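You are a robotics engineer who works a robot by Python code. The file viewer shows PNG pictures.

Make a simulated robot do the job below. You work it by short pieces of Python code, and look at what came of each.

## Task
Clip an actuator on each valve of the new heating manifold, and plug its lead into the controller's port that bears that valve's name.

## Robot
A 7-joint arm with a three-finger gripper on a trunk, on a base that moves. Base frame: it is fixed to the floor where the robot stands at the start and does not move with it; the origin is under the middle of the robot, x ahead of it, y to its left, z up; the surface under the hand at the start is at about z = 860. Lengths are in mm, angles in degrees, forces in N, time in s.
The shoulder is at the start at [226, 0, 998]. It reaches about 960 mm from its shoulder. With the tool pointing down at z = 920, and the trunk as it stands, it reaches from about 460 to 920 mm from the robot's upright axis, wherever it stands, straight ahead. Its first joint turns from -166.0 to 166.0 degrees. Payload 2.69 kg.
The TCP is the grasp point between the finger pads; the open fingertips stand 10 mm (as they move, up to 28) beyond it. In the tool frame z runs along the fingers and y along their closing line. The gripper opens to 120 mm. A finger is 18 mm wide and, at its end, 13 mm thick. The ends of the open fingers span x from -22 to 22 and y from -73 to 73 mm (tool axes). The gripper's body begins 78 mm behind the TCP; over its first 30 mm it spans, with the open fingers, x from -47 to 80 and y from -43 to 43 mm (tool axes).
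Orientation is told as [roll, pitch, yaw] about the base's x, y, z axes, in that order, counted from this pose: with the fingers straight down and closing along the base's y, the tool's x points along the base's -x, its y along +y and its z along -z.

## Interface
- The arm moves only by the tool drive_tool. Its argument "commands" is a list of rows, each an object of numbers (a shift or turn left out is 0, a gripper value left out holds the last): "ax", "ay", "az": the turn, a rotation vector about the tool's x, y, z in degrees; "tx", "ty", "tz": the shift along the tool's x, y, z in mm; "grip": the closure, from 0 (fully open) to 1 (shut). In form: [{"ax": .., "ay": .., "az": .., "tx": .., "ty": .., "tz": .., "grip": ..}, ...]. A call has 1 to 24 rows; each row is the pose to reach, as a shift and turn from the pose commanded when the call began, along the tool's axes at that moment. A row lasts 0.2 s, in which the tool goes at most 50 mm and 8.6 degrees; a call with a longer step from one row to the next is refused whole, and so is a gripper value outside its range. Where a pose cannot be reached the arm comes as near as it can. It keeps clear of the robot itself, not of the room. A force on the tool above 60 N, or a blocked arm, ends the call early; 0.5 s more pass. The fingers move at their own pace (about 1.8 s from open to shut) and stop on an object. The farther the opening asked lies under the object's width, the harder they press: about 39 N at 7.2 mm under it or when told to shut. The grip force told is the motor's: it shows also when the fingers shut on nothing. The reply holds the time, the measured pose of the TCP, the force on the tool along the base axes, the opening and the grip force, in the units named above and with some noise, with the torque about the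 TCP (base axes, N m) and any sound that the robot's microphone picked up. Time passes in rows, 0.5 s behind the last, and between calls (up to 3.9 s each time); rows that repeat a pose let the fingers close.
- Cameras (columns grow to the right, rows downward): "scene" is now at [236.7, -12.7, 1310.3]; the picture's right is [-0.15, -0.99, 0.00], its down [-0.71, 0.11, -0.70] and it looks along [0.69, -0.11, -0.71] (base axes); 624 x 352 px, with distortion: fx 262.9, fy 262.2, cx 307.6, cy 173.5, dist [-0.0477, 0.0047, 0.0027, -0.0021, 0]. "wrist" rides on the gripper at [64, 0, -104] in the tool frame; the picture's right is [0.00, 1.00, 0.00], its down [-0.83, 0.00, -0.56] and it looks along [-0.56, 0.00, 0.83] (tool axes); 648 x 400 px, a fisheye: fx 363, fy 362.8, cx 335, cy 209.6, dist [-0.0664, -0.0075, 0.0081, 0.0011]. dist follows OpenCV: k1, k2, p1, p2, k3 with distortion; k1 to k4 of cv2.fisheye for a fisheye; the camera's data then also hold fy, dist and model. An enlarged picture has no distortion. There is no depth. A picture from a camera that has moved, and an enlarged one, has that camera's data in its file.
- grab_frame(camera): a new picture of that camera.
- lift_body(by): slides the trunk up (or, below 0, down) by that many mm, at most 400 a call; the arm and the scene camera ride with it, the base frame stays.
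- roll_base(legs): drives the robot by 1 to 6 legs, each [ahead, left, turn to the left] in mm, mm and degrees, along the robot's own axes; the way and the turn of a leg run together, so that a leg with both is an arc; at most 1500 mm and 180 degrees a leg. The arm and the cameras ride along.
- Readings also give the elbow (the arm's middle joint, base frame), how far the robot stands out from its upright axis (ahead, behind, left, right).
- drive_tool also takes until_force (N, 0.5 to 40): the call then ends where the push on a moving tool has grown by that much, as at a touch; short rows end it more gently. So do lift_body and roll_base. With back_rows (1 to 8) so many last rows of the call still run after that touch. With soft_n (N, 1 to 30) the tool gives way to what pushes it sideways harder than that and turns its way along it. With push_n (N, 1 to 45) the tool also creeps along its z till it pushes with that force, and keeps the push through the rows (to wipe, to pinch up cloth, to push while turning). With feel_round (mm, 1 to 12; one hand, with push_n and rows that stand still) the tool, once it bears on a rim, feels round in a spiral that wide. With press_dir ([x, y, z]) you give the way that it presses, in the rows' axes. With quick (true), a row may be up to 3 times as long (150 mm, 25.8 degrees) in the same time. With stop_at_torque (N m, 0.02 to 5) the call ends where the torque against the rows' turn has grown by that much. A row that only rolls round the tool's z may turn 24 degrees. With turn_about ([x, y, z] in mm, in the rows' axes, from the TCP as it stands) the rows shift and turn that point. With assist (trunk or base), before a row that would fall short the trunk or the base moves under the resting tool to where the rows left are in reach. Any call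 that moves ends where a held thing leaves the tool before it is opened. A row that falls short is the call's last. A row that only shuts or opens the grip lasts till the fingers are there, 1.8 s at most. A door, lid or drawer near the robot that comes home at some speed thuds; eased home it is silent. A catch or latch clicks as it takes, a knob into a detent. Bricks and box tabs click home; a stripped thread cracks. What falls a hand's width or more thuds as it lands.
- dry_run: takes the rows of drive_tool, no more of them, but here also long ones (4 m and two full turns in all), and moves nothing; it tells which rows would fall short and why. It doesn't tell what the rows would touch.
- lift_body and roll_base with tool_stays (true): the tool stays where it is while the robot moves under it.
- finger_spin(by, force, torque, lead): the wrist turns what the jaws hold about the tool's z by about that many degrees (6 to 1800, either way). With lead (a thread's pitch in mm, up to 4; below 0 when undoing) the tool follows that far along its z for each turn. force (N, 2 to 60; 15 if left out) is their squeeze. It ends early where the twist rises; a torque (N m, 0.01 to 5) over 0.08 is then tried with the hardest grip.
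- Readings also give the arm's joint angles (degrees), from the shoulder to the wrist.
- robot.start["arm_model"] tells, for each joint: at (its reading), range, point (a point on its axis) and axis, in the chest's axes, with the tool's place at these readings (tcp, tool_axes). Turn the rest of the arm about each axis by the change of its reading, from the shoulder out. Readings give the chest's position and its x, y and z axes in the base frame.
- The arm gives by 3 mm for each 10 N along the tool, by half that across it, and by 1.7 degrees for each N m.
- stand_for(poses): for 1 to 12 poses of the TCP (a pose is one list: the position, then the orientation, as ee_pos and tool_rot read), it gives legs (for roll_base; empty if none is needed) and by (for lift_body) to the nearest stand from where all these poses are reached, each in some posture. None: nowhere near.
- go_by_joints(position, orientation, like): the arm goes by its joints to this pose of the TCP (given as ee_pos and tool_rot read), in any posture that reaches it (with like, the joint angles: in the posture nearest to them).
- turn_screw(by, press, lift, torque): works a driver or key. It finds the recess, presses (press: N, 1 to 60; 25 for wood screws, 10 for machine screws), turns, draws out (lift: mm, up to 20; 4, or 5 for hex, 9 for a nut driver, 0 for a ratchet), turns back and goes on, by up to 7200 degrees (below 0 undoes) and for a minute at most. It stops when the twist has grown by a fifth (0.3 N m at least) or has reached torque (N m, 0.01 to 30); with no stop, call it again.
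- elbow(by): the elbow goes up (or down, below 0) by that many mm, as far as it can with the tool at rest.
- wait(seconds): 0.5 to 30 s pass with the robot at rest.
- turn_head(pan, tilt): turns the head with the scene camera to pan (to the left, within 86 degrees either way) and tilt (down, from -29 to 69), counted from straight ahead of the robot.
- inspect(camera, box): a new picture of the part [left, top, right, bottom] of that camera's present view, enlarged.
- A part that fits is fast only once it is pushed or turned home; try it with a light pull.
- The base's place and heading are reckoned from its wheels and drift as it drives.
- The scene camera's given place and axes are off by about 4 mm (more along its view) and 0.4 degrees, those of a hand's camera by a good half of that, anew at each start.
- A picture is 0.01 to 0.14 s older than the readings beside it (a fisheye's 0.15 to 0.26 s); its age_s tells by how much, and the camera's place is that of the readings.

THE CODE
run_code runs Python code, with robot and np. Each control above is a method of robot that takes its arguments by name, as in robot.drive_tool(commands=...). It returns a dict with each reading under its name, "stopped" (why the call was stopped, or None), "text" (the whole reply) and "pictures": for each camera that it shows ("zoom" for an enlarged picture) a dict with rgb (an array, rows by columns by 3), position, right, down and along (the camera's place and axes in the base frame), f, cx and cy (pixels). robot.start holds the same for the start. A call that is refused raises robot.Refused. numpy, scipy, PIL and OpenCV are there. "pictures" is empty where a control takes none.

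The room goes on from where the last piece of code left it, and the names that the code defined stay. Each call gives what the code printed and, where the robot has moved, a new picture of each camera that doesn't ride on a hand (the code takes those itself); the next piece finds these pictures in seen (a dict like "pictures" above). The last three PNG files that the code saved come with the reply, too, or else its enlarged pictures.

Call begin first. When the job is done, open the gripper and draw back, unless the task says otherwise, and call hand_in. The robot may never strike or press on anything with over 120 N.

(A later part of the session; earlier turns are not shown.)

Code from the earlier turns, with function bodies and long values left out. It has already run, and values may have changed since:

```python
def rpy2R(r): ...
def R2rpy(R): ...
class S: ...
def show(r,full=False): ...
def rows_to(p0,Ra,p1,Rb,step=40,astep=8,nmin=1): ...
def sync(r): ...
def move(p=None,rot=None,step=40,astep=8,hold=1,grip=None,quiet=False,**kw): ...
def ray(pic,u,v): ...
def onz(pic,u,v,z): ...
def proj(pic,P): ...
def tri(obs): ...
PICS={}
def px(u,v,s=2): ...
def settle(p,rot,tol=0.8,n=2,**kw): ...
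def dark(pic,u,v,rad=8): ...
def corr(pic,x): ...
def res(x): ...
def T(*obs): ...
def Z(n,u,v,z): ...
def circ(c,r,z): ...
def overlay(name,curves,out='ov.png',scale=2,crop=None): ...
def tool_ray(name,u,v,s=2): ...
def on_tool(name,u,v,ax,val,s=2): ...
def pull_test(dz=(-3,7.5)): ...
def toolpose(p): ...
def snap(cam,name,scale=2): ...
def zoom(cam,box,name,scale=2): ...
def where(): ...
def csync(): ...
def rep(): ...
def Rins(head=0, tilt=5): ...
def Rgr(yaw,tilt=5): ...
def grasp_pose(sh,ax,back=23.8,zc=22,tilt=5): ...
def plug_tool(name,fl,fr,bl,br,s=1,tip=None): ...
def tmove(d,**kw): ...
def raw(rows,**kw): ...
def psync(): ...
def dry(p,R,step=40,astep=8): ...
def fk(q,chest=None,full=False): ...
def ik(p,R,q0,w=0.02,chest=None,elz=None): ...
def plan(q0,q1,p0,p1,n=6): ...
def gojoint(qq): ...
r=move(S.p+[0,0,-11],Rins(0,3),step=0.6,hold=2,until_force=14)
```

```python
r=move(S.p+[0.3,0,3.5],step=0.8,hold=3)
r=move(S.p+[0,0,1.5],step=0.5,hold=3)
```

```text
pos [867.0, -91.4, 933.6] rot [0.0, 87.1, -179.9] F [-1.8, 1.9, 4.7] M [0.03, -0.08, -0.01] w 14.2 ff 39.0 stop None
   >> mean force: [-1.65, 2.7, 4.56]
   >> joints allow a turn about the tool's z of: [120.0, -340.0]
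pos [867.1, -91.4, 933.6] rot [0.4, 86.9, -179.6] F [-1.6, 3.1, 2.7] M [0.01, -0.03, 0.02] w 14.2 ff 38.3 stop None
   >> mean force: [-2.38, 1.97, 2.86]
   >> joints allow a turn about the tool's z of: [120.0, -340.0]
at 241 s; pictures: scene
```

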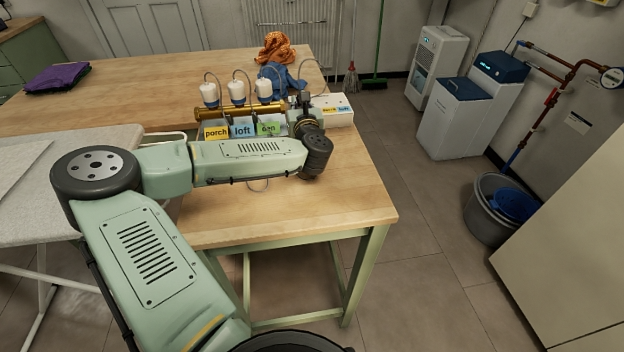

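```python
def plug_pull(target=-2.5,maxn=10):
    z0=S.last['ee_pos'][2]; up=0
    for i in range(maxn):
        r=move(S.p+[0,0,0.8],step=1,hold=4,quiet=True); up+=0.8
        f=r['mean force'] if 'mean force' in r else r['ft_force']
        print(r['ee_pos'],f,[l for l in r['text'].split('\n') if 'heard' in l])
        if f[2]<target or r['ee_pos'][2]>z0+2.5: break
    return f
f=plug_pull()
zoom('wrist',[290,180,380,270],'i6z',1)
```

```text
[867.2, -91.4, 933.7] [-2.28, 2.48, 1.49] []
[867.3, -91.3, 933.8] [-2.35, 0.95, -0.74] []
[867.4, -91.3, 933.8] [-2.61, 0.83, -3.43] []
at 244 s; pictures: scene, i6z.png
```

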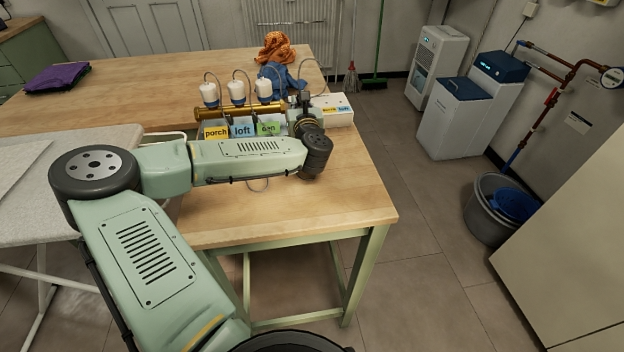

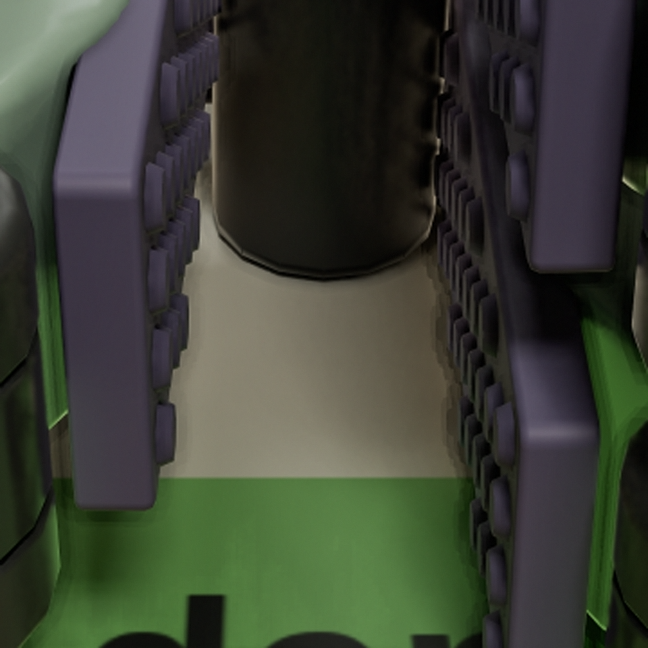

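```python
r=move(S.p+[-0.3,0,-4],step=0.8,hold=3)
r=move(S.p+[0,0,2.5],step=0.8,hold=2)
r=move(grip=0.8,hold=4)
r=move(S.p+[-20,0,4],step=4,hold=1,until_force=5)
r=move(S.p+[-60,0,25],step=8,hold=2,until_force=5)
snap('wrist','i7')
zoom('wrist',[270,100,410,220],'i7z',1)
```

```text
pos [867.0, -91.4, 933.6] rot [-1.6, 87.0, 178.4] F [-0.3, 0.5, 3.8] M [0.0, -0.05, 0.03] w 14.2 ff 39.1 stop None
   >> mean force: [-0.05, 1.5, 3.92]
   >> joints allow a turn about the tool's z of: [120.0, -340.0]
pos [867.2, -91.3, 933.7] rot [-0.4, 86.6, 179.7] F [-0.5, 0.1, -2.5] M [-0.02, 0.02, 0.01] w 14.2 ff 38.1 stop None
   >> mean force: [0.31, 0.26, -1.34]
   >> joints allow a turn about the tool's z of: [120.0, -340.0]
pos [865.7, -92.0, 934.3] rot [1.3, 87.1, -178.5] F [-0.5, -1.2, -0.4] M [0.03, 0.01, 0.02] w 23.2 ff 0.1 stop None
   >> mean force: [0.0, -0.02, -0.44]
   >> joints allow a turn about the tool's z of: [120.0, -340.0]
pos [845.2, -91.2, 937.8] rot [1.3, 87.2, -178.7] F [0.3, 0.5, -0.1] M [-0.01, 0.02, 0.0] w 23.2 ff 0.0 stop None
   >> joints allow a turn about the tool's z of: [120.0, -340.0]
pos [786.5, -93.3, 961.9] rot [1.0, 87.1, -179.0] F [0.9, 0.5, 0.3] M [0.0, -0.02, -0.01] w 23.2 ff 0.1 stop None
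   >> mean force: [-0.56, -0.2, 0.57]
   >> joints allow a turn about the tool's z of: [120.0, -340.0]
at 254 s; pictures: scene, i7.png, i7z.png
```

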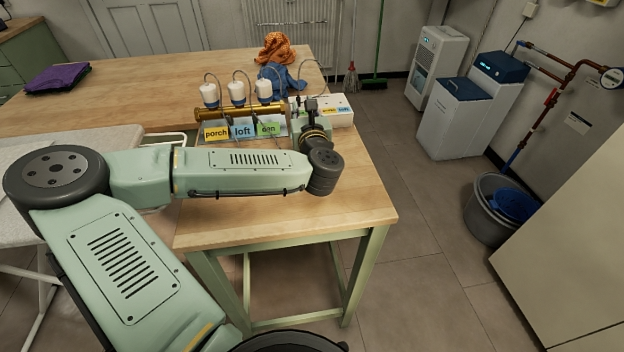

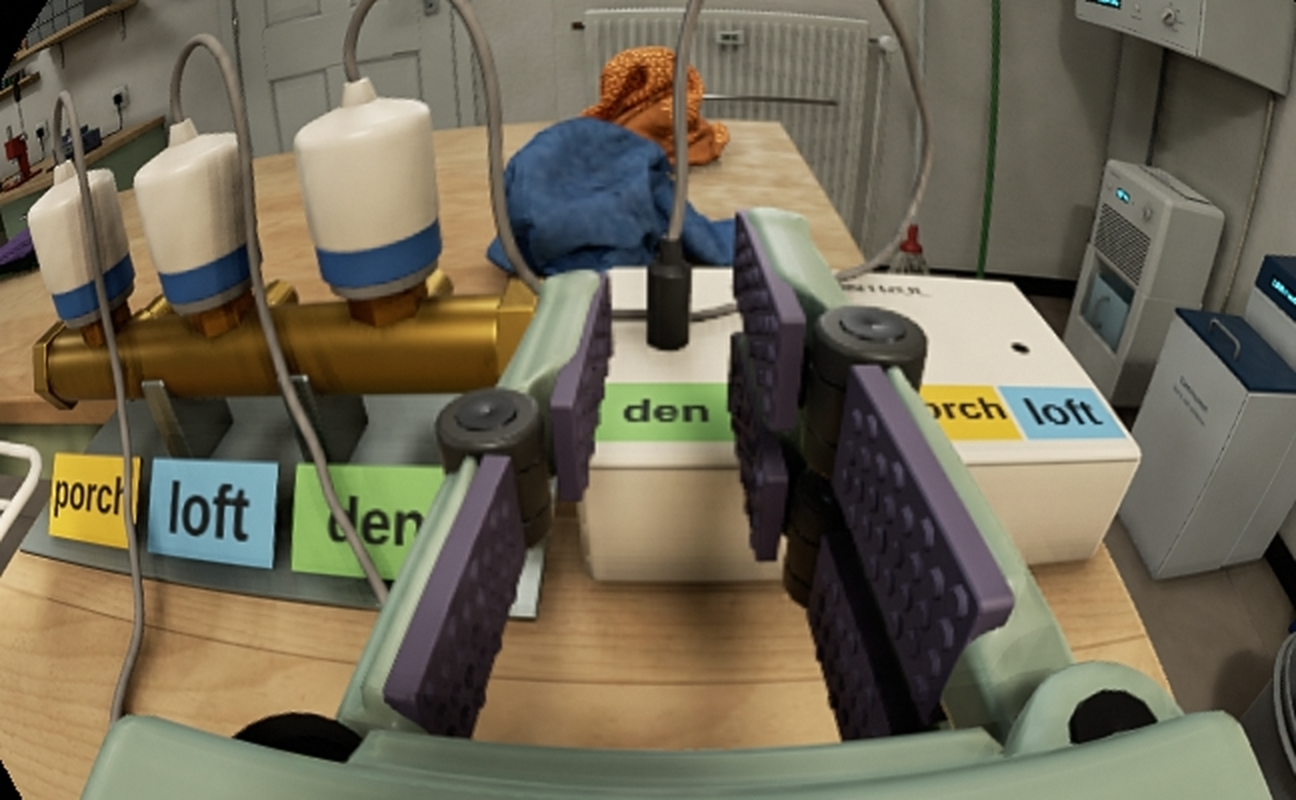

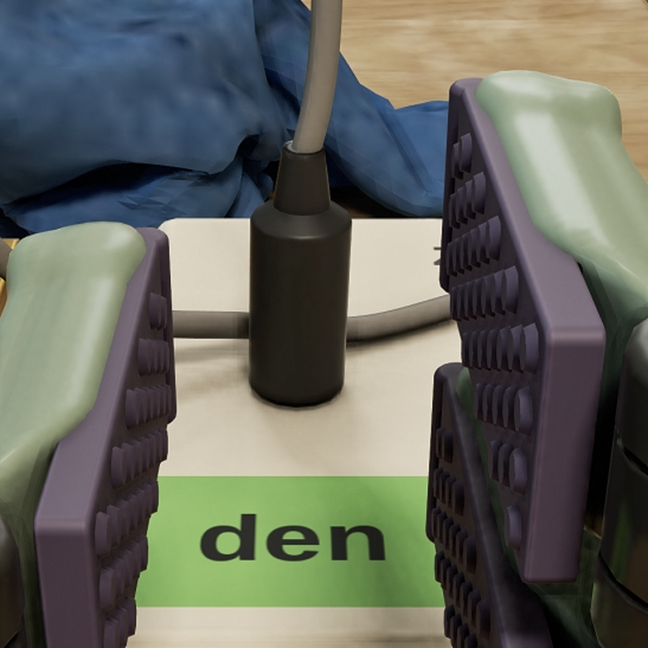

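```python
np.set_printoptions(precision=1,suppress=True)
r=move([760,-90,1020],Rins(0,3),step=15,hold=1,quiet=True)
q0=np.array(r['joint angles'],float); print(q0)
pA=np.array([722,17,1000.])
q1,e=ik(pA,Rgr(-60,3),np.array([-45,112,80,85,-110,-103,10.]),elz=1140); print(q1,e)
qg,e=ik(pA-[0,0,111],Rgr(-60,3),q1); print(qg,e)
path=plan(q0,q1,S.p,pA,n=5)
for qq in path:
    p,R,pts=fk(qq,full=True); print(qq,p,'z',R[:,2],'x',R[:,0],'wrist',pts[5],'elb',pts[3])
```

```text
[-53.  107.9  91.1 136.7 -12.7 -81.6  76.6]
[ -51.8  111.5   76.    89.4 -112.9 -100.3   17. ] 0.0014484034132925616
[ -53.7  103.6   83.6   98.2 -105.2  -91.4   14.2] 0.0022042970825813307
[-53.3 110.9  84.5 134.7 -32.7 -85.3  64.7] [ 752.4  -68.6 1016. ] z [ 1.   0.1 -0.3] x [0.2 0.3 0.9] wrist [ 526.4  -97.7 1075.1] elb [ 435.3  247.7 1131.4]
[-52.8 113.5  79.2 129.1 -52.8 -89.1  52.8] [ 744.8  -47.2 1012. ] z [ 0.9  0.2 -0.5] x [0.3 0.6 0.8] wrist [ 544.1 -102.8 1121.8] elb [ 432.4  240.1 1149.4]
[-52.  114.9  75.7 119.2 -72.8 -92.8  40.8] [ 737.2  -25.8 1008. ] z [ 0.7  0.3 -0.7] x [0.2 0.9 0.5] wrist [ 583.5  -95.2 1172.2] elb [ 432.7  233.3 1159.3]
[-51.4 114.4  74.6 105.2 -92.9 -96.6  28.9] [ 729.6   -4.4 1004. ] z [ 0.4  0.2 -0.9] x [-0.1  1.   0.2] wrist [ 645.6  -55.6 1217.9] elb [ 435.4  232.3 1156.9]
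[ -51.8  111.5   76.    89.4 -112.9 -100.3   17. ] [ 722.   17. 1000.] z [ 0. -0. -1.] x [-0.5  0.9 -0.1] wrist [ 715.8   27.6 1235.1] elb [ 438.7  239.8 1140. ]
at 255 s; pictures: scene
```

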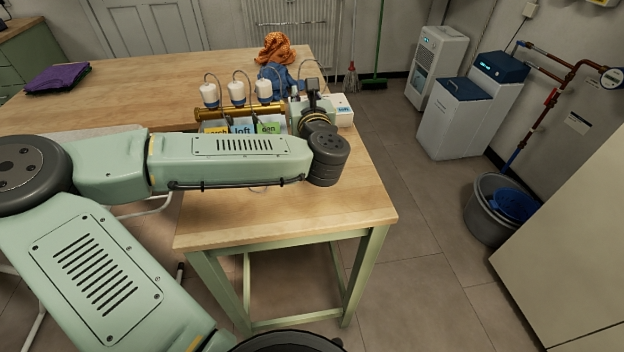

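```python
for qq in path:
    r=gojoint(qq)
    if r['stopped'] or np.abs(np.array(r['joint angles'])-qq).max()>25: print('off plan'); break
psync()
r=move([718,17,935],Rgr(-60,3),step=12,hold=3,until_force=5)
snap('wrist','p1')
zoom('wrist',[260,50,420,210],'p1z',2)
zoom('scene',[190,50,380,210],'zs')
```

```text
[753.0, -69.0, 1015.9] [-53.0, 109.6, 83.3, 134.5, -33.0, -86.3, 66.1] [0.3, -0.8, -0.2] 23.2 None
[745.8, -48.4, 1008.6] [-51.9, 111.1, 78.5, 129.2, -51.5, -91.1, 53.9] [-0.5, 0.7, 0.5] 23.2 None
[739.2, -26.5, 1004.9] [-51.0, 112.1, 74.3, 119.2, -71.1, -95.4, 41.8] [-0.5, -0.5, 0.0] 23.2 None
[731.6, -3.6, 1000.7] [-50.4, 111.2, 72.6, 105.0, -90.6, -99.7, 29.1] [-0.3, 0.3, -0.8] 23.2 None
[722.6, 17.8, 998.1] [-51.1, 109.3, 73.9, 89.3, -110.6, -102.4, 16.0] [-0.5, 0.4, 0.4] 23.2 None
pos [716.6, 18.7, 935.9] rot [-0.1, -3.1, -60.1] F [0.1, 0.3, 0.6] M [-0.02, 0.01, 0.02] w 23.2 ff 0.1 stop None
   >> mean force: [-0.2, -0.54, -0.15]
   >> joints allow a turn about the tool's z of: [160.0, -190.0]
at 264 s; pictures: scene, p1.png, p1z.png, zs.png
```

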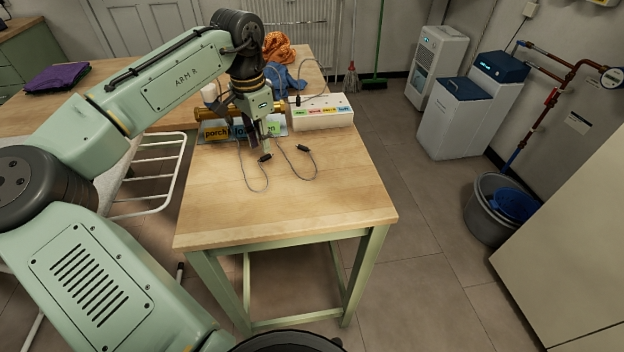

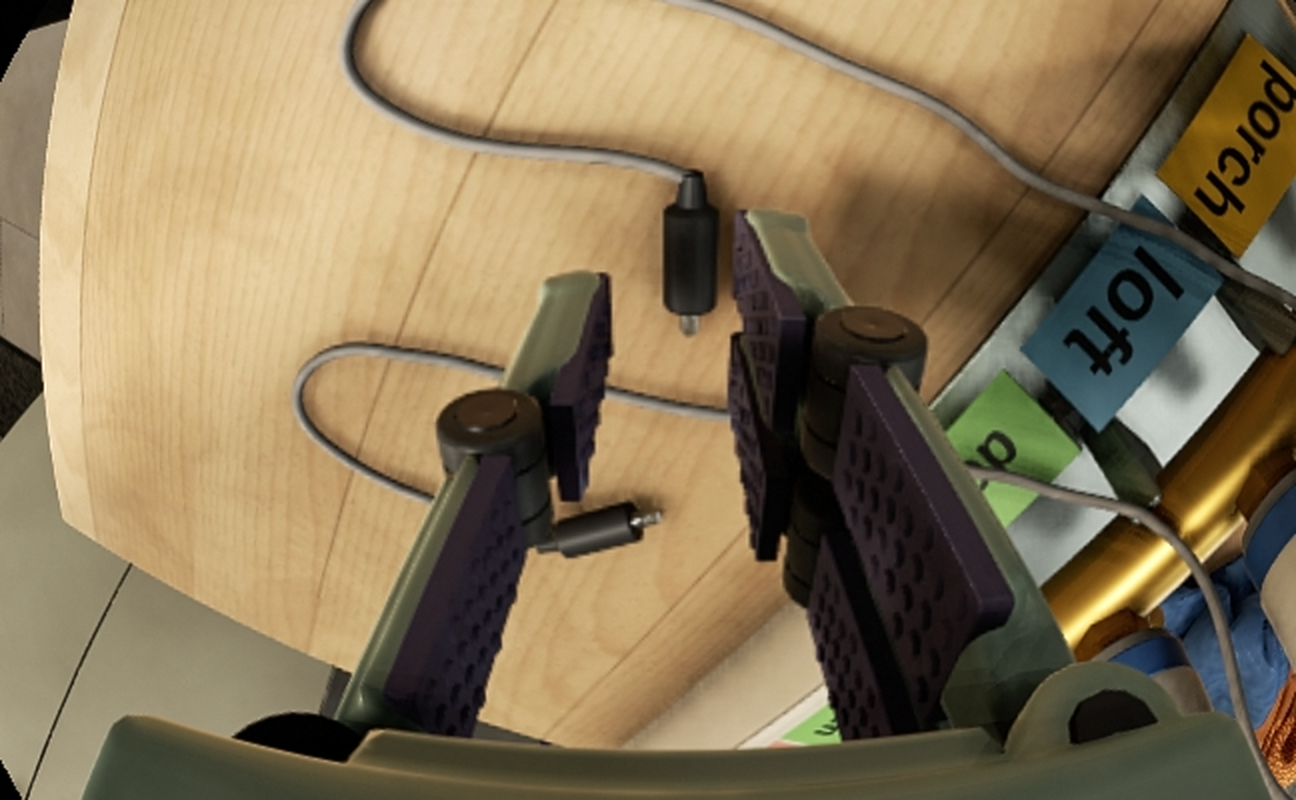

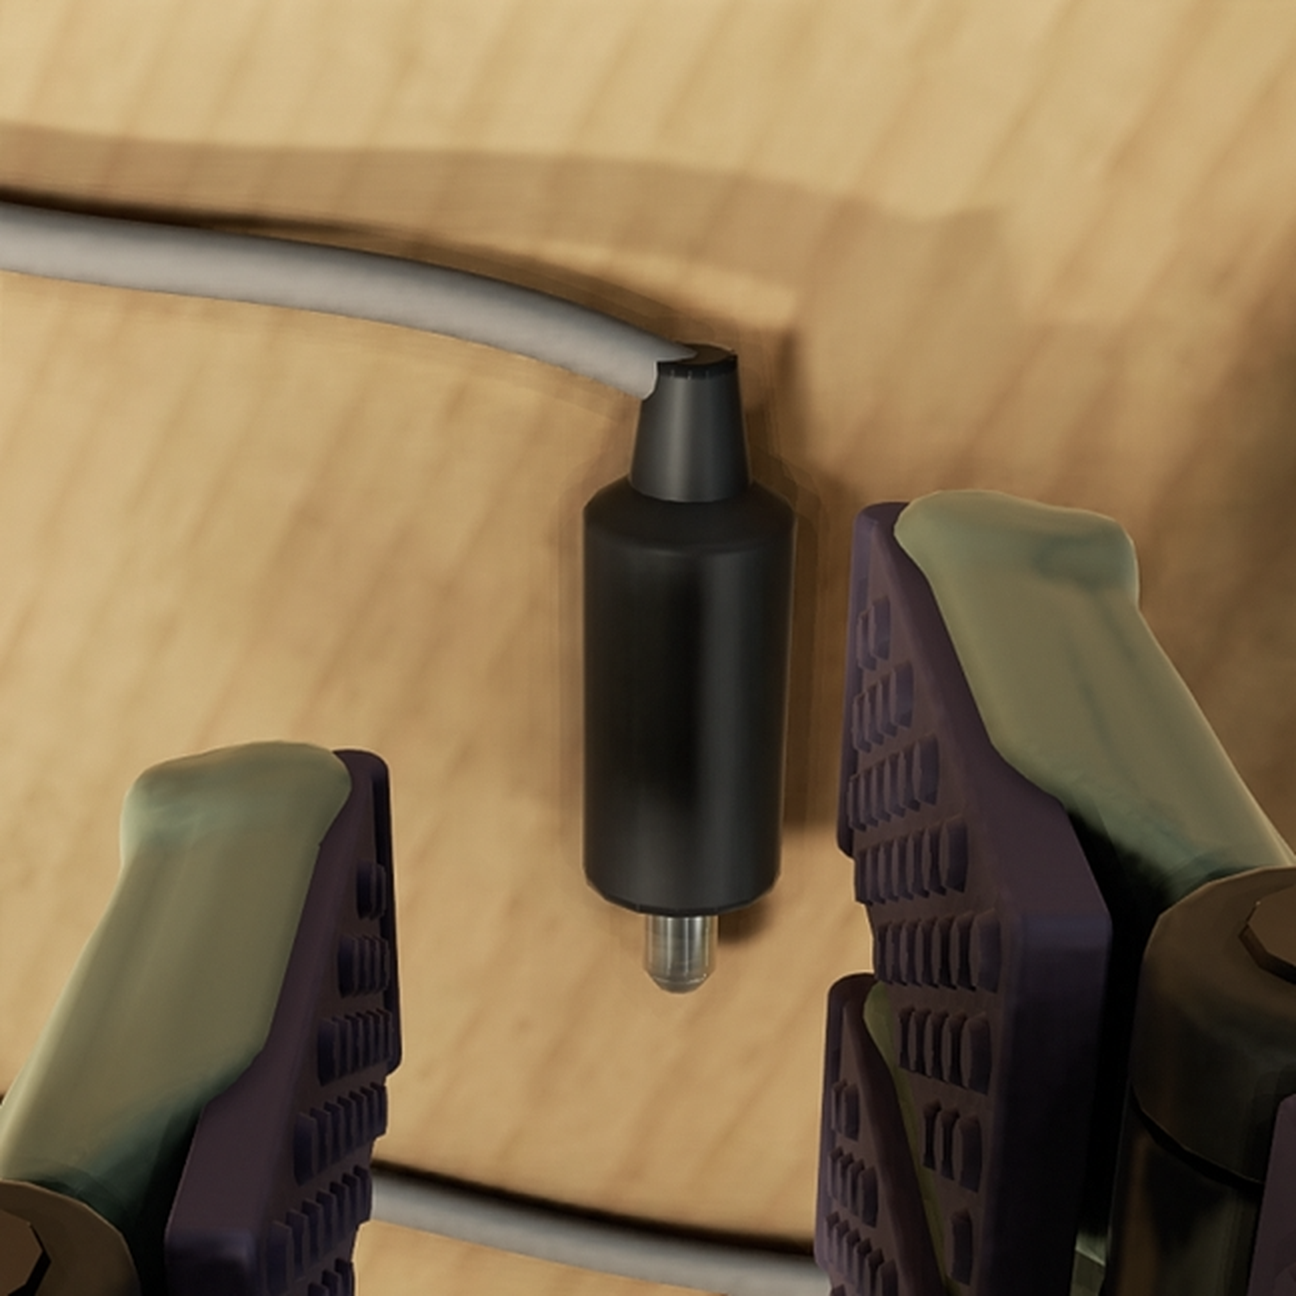

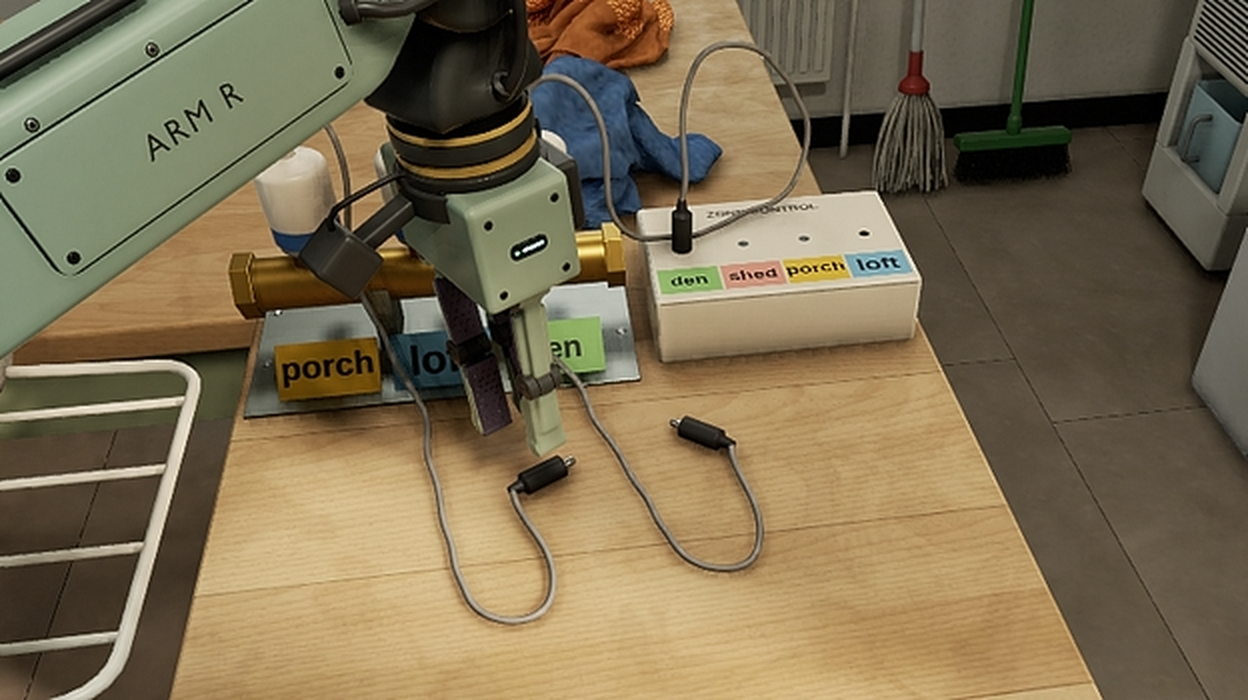

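```python
np.set_printoptions(precision=2,suppress=True)
def plug_world(name,fl,fr,bl,br,s=2,z=867.8):
    p=PICS[name]; q=[onz(p,*px(*a,s),z) for a in (fl,fr,bl,br)]
    sh=(q[0]+q[1])/2; bk=(q[2]+q[3])/2; ax=(sh-bk)/np.linalg.norm(sh-bk)
    print('sh',sh,'yaw',np.degrees(np.arctan2(ax[1],ax[0])),'len',np.linalg.norm(sh-bk),'dia',np.linalg.norm(q[0]-q[1]),np.linalg.norm(q[2]-q[3]),'in tool',p['tR'].T@(sh-p['tp']),p['tR'].T@ax)
    return sh,ax
sh,ax=plug_world('p1z',(583,868),(780,868),(584,514),(796,514))
gp,gR=grasp_pose(sh,ax,back=23.8,zc=22,tilt=3); print(gp)
S.p,S.R=PICS['p1z']['tp'].copy(),PICS['p1z']['tR'].copy()
r=move(gp+[0,0,14],gR,step=6,hold=3,until_force=4); rep()
zoom('wrist',[270,80,410,220],'p2z',1)
```

```text
sh [730.91   1.03 867.8 ] yaw -59.961954292020046 len 25.792839911674236 dia 14.023740324245558 13.844634003203794 in tool [-16.63   5.39  68.47] [-1.   -0.    0.05]
[718.42  22.63 889.77]
pos [719.2, 23.6, 903.0] rot [-0.1, -3.1, -60.1] F [0.4, 0.8, -0.3] M [0.03, -0.02, 0.02] w 23.2 ff 0.0 stop None
   >> mean force: [0.15, -0.05, 0.15]
   >> joints allow a turn about the tool's z of: [160.0, -190.0]
cmd [718.42  22.63 903.77] [  0.    -3.   -59.96] cam [720.07  22.44 902.22] [ -0.05  -3.1  -59.83] read [719.2, 23.6, 903.0] [-0.1, -3.1, -60.1]
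at 266 s; pictures: scene, p2z.png
```

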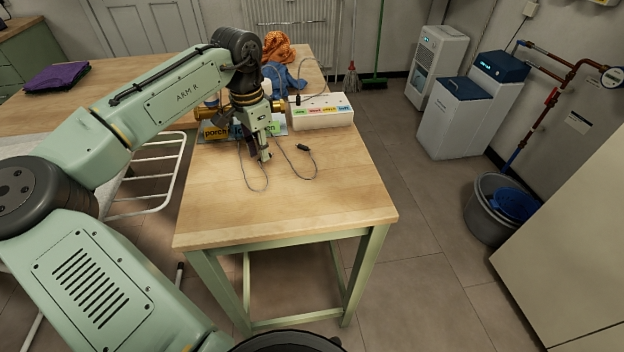

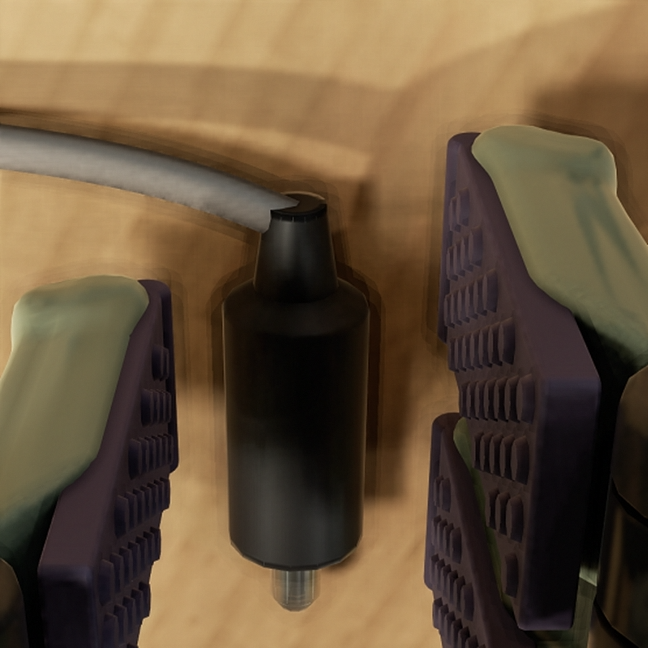

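```python
sh,ax=plug_world('p2z',(231,540),(362,540),(224,305),(369,305),s=1)
r=tmove([-0.3,-0.5,9],step=2,hold=1,until_force=3)
if not r['stopped']: r=tmove([0,0,9],step=0.6,hold=1,until_force=3)
rep()
zoom('wrist',[270,100,410,240],'p2z',1)
```

```text
sh [732.35   0.52 867.8 ] yaw -59.74837213999116 len 26.96802063526005 dia 13.718603806166252 13.681455363501343 in tool [-23.22  -0.37  35.73] [-1.    0.    0.05]
pos [719.9, 24.1, 893.6] rot [0.1, -2.9, -60.0] F [-0.5, 0.2, -0.6] M [0.0, 0.05, 0.02] w 23.2 ff 0.0 stop None
   >> joints allow a turn about the tool's z of: [160.0, -190.0]
pos [719.0, 23.7, 889.7] rot [0.0, -2.9, -60.2] F [-0.3, 0.0, 0.7] M [0.03, -0.04, 0.02] w 23.2 ff 0.0 stop stopped in row 13: the force on the tool changed by as much as was asked; the commanded pose now lies on the row's line, as far along as the tool got
   >> joints allow a turn about the tool's z of: [160.0, -190.0]
   >> stopped in row 13: the force on the tool changed by as much as was asked; the commanded pose now lies on the row's line, as far along as the tool got
cmd [719.   23.7 889.7] [ -0.   -2.9 -60.2] cam [718.89  23.4  890.16] [  0.03  -2.97 -60.02] read [719.0, 23.7, 889.7] [0.0, -2.9, -60.2]
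at 271 s; pictures: scene, p2z.png
```

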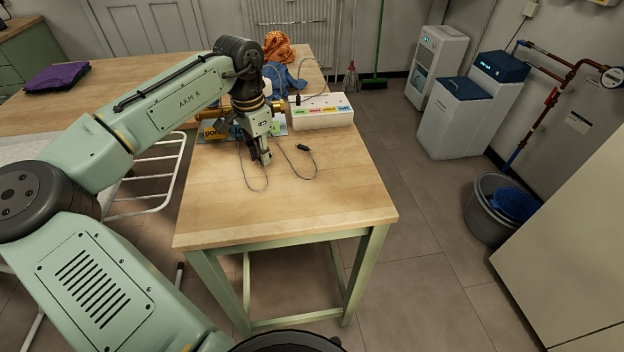

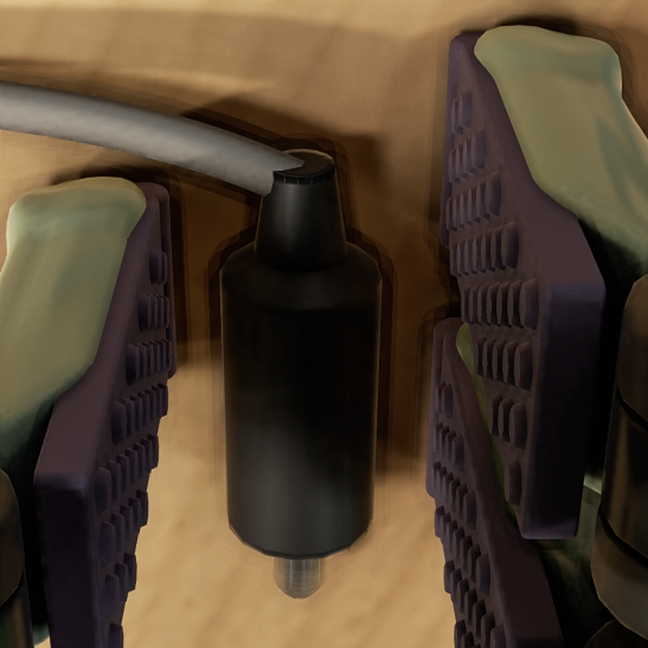

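```python
psync()
r=move(grip=1.0,hold=5)
r=move(S.p+[0,0,30],step=5,hold=2)
zoom('wrist',[270,100,410,240],'p4z',1)
r=move([730,0,990],step=12,hold=2)
zoom('scene',[190,50,380,210],'zs')
np.set_printoptions(precision=1,suppress=True)
q0=np.array(r['joint angles'],float); print(q0)
p1=np.array([765,-70,1000.])
q1,e=ik(p1,Rins(0,3),np.array([-53,108,91,136,-12,-81,76.]),elz=1130); print(q1,e)
path=plan(q0,q1,S.p,p1,n=5)
for qq in path:
    p,R,pts=fk(qq,full=True); print(qq,p,'z',R[:,2],'x',R[:,0],'wrist',pts[5],'elb',pts[3])
```

```text
pos [719.0, 23.7, 889.7] rot [0.0, -2.9, -60.2] F [-0.5, -1.3, 0.4] M [0.01, -0.01, 0.01] w 13.7 ff 39.4 stop None
   >> mean force: [0.15, 0.09, 0.31]
   >> joints allow a turn about the tool's z of: [160.0, -190.0]
pos [720.8, 23.1, 919.0] rot [0.0, -2.9, -60.2] F [0.1, -0.1, 1.1] M [0.01, 0.01, 0.0] w 13.7 ff 39.1 stop None
   >> mean force: [-0.3, 0.19, 0.4]
   >> joints allow a turn about the tool's z of: [160.0, -190.0]
pos [731.1, 0.4, 987.7] rot [0.0, -3.0, -60.2] F [-0.9, -0.5, -0.6] M [-0.01, -0.03, -0.02] w 13.7 ff 38.9 stop None
   >> mean force: [-0.29, 0.06, 0.36]
   >> joints allow a turn about the tool's z of: [160.0, -190.0]
[ -48.2  108.8   74.7   88.2 -109.8 -102.2   15. ]
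[-55.3 112.6  96.  136.7 -10.6 -77.8  69.9] 0.001423449619521156
[-49.1 112.8  75.1 105.1 -90.  -97.3  26. ] [737. -14. 992.] z [ 0.4  0.2 -0.9] x [-0.2  1.   0.2] wrist [ 648.8  -66.9 1203.7] elb [ 447.6  227.4 1142.6]
[-50.7 114.6  77.8 119.5 -70.1 -92.4  37. ] [744. -28. 994.] z [ 0.7  0.3 -0.7] x [0.1 0.9 0.5] wrist [ 586.6  -99.5 1153.8] elb [ 438.8  230.7 1151.2]
[-52.7 114.7  82.5 129.3 -50.3 -87.5  48. ] [751. -42. 996.] z [ 0.9  0.2 -0.4] x [0.2 0.6 0.8] wrist [ 548.5 -100.2 1100.9] elb [ 431.9  238.8 1149.2]
[-54.3 113.8  88.8 134.8 -30.5 -82.6  58.9] [758. -56. 998.] z [ 1.   0.1 -0.2] x [0.2 0.3 0.9] wrist [ 531.5  -87.2 1053.9] elb [ 427.4  248.1 1140.9]
[-55.3 112.6  96.  136.7 -10.6 -77.8  69.9] [ 765.  -70. 1000.] z [ 1.   0.  -0.1] x [ 0.1 -0.   1. ] wrist [ 529.9  -70.  1012.3] elb [ 425.7  255.7 1130. ]
at 276 s; pictures: scene, p4z.png, zs.png
```

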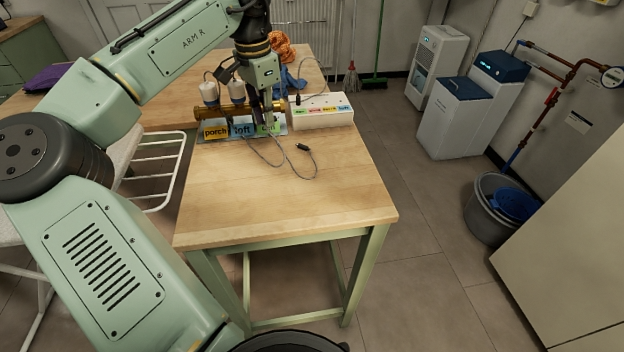

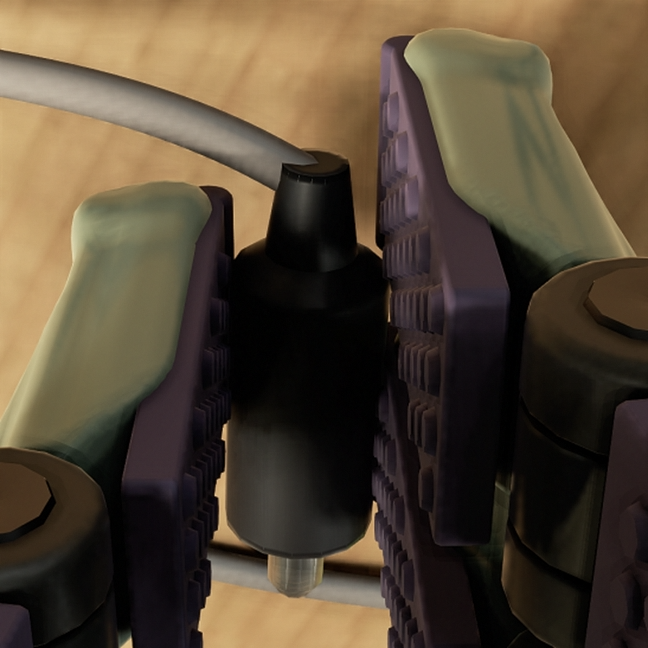

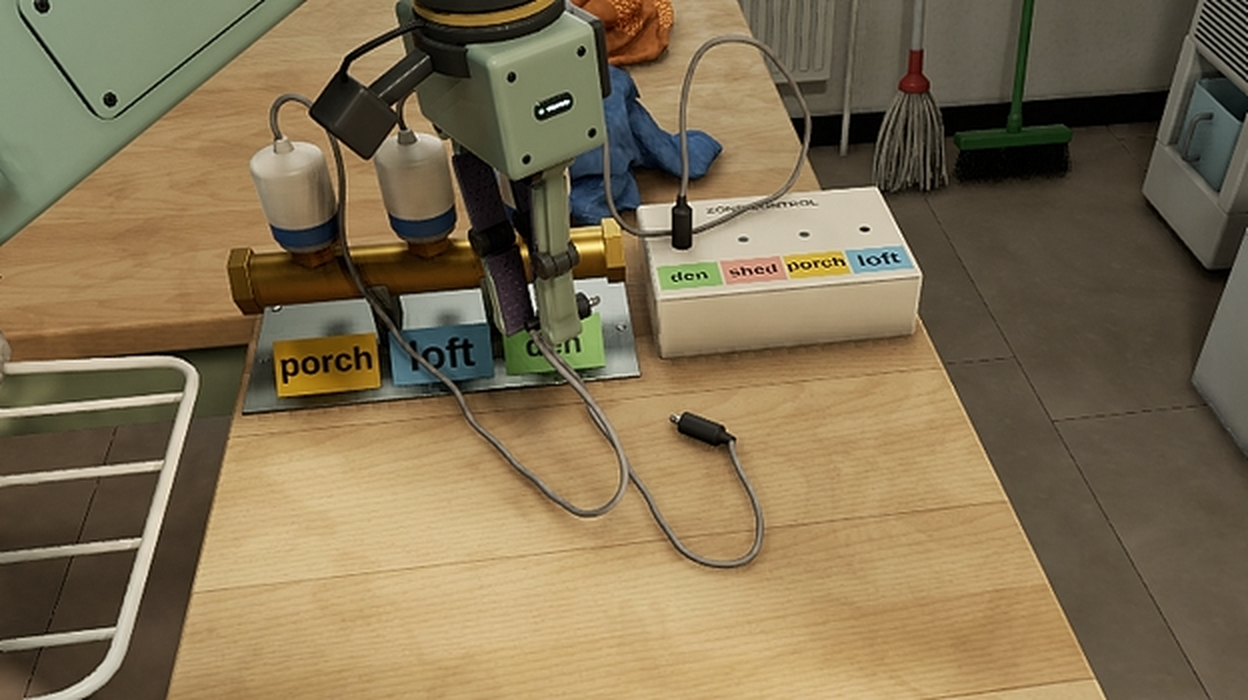

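```python
for qq in path:
    r=gojoint(qq)
    if r['stopped'] or np.abs(np.array(r['joint angles'])-qq).max()>25: print('off plan'); break
psync()
snap('wrist','i0')
zoom('scene',[190,30,380,190],'zs')
```

```text
[736.9, -14.1, 991.9] [-48.9, 111.3, 74.3, 105.5, -88.8, -98.3, 25.8] [-0.3, 0.3, 0.0] 13.7 None
[745.1, -29.3, 996.1] [-50.1, 113.2, 77.2, 119.4, -68.9, -93.8, 37.6] [-0.9, -0.9, -0.2] 13.7 None
[752.7, -43.6, 997.0] [-52.0, 113.0, 81.9, 129.2, -49.3, -89.0, 49.0] [-0.5, -1.2, -0.3] 13.7 None
[759.5, -57.1, 1000.1] [-54.2, 112.2, 88.1, 134.8, -29.9, -83.4, 60.4] [-0.2, 0.4, -0.6] 13.7 None
[765.5, -70.9, 999.8] [-55.0, 111.7, 96.0, 136.8, -10.0, -78.3, 70.7] [0.1, 0.6, -0.1] 13.7 None
at 282 s; pictures: scene, i0.png, zs.png
```

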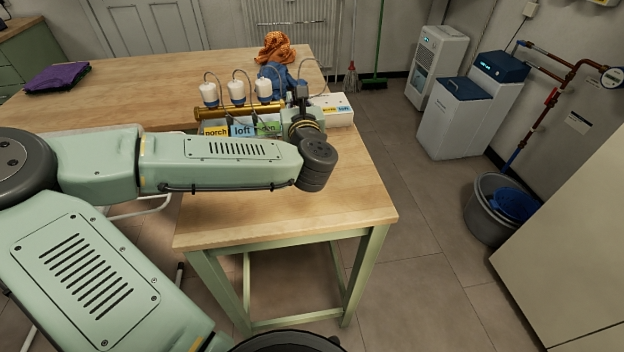

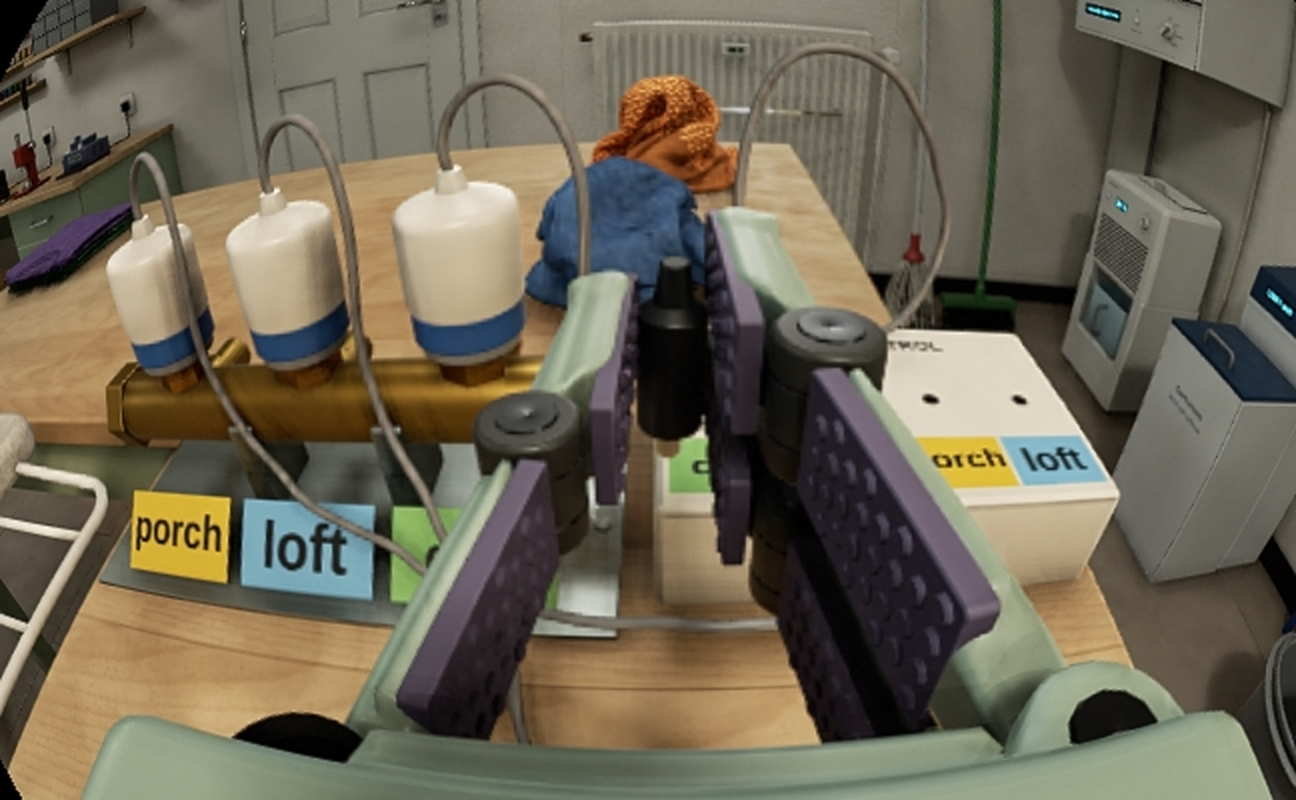

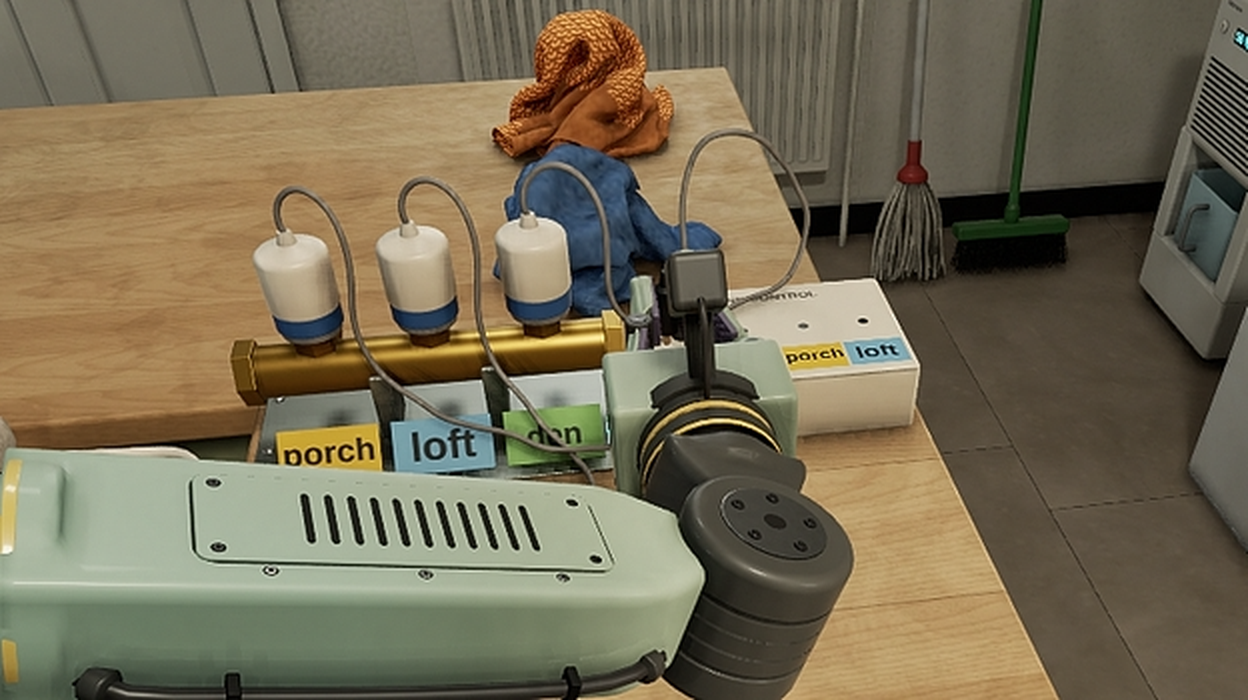

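```python
r=move([790,-177,995],Rins(0,3),step=10,hold=2,until_force=5)
snap('wrist','i1')
zoom('scene',[230,50,400,170],'zs')
```

```text
pos [789.1, -176.1, 993.6] rot [0.6, 87.2, -179.3] F [-0.5, -0.6, -0.1] M [0.02, -0.01, -0.02] w 13.7 ff 39.0 stop None
   >> mean force: [0.36, 0.49, -0.07]
   >> joints allow a turn about the tool's z of: [110.0, -340.0]
at 287 s; pictures: scene, i1.png, zs.png
```

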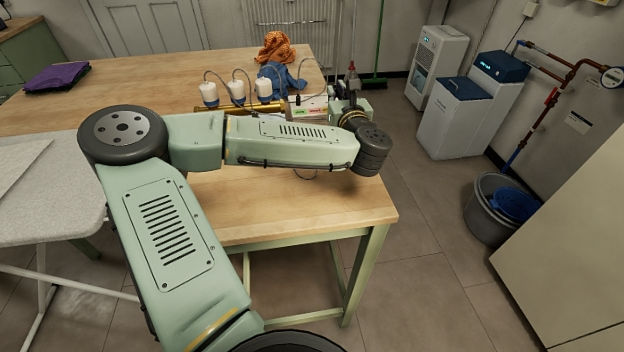

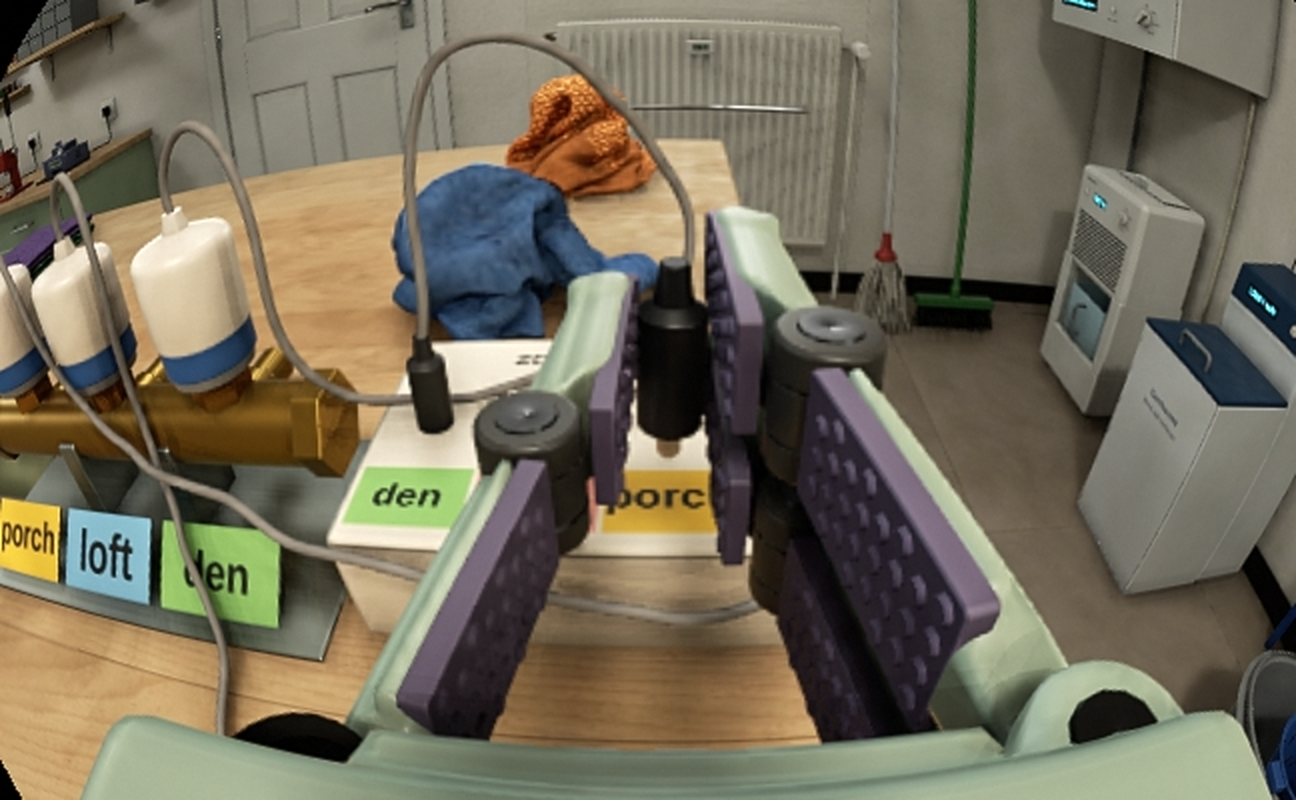

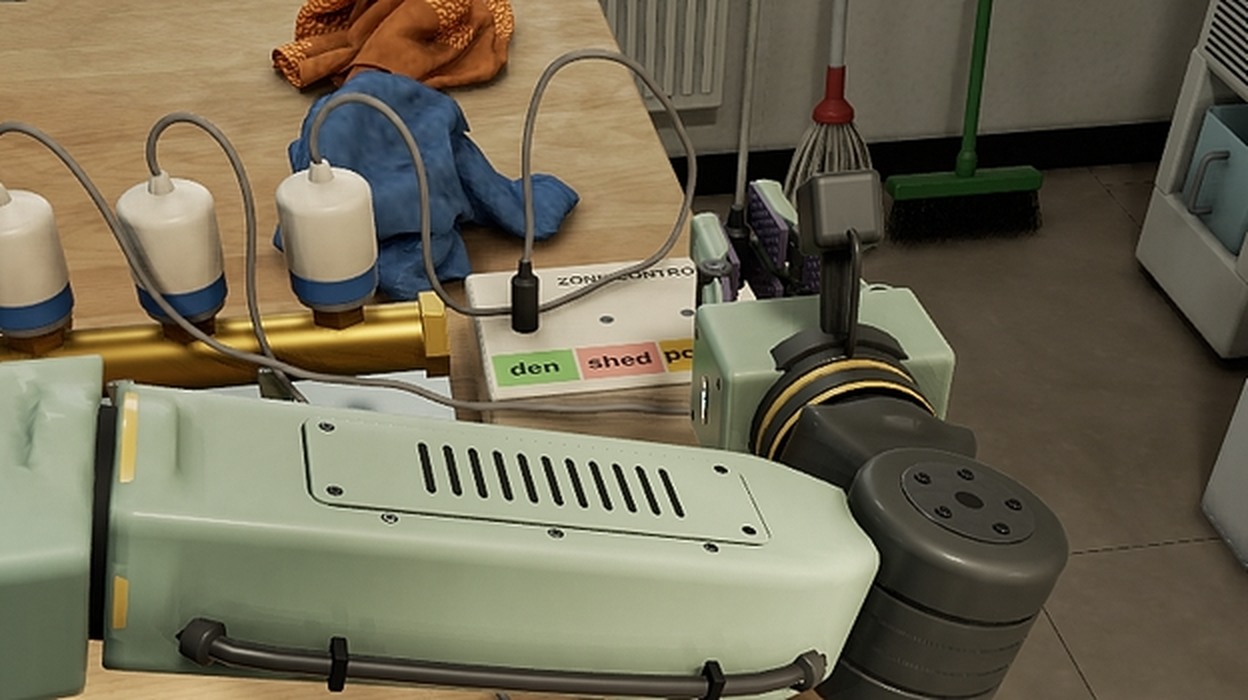

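```python
r=move([800,-177,1015],Rins(0,3),step=6,hold=0,until_force=3,quiet=True)
r=move([880,-177,1012],Rins(0,3),step=6,hold=2,until_force=3)
snap('wrist','i1')
zoom('scene',[230,50,400,170],'zs')
```

```text
pos [878.9, -176.2, 1011.0] rot [0.6, 87.1, -179.4] F [-0.7, 0.0, -0.1] M [0.04, 0.0, 0.01] w 13.7 ff 39.0 stop None
   >> mean force: [0.19, 0.02, -0.35]
   >> joints allow a turn about the tool's z of: [110.0, -360.0]
at 292 s; pictures: scene, i1.png, zs.png
```

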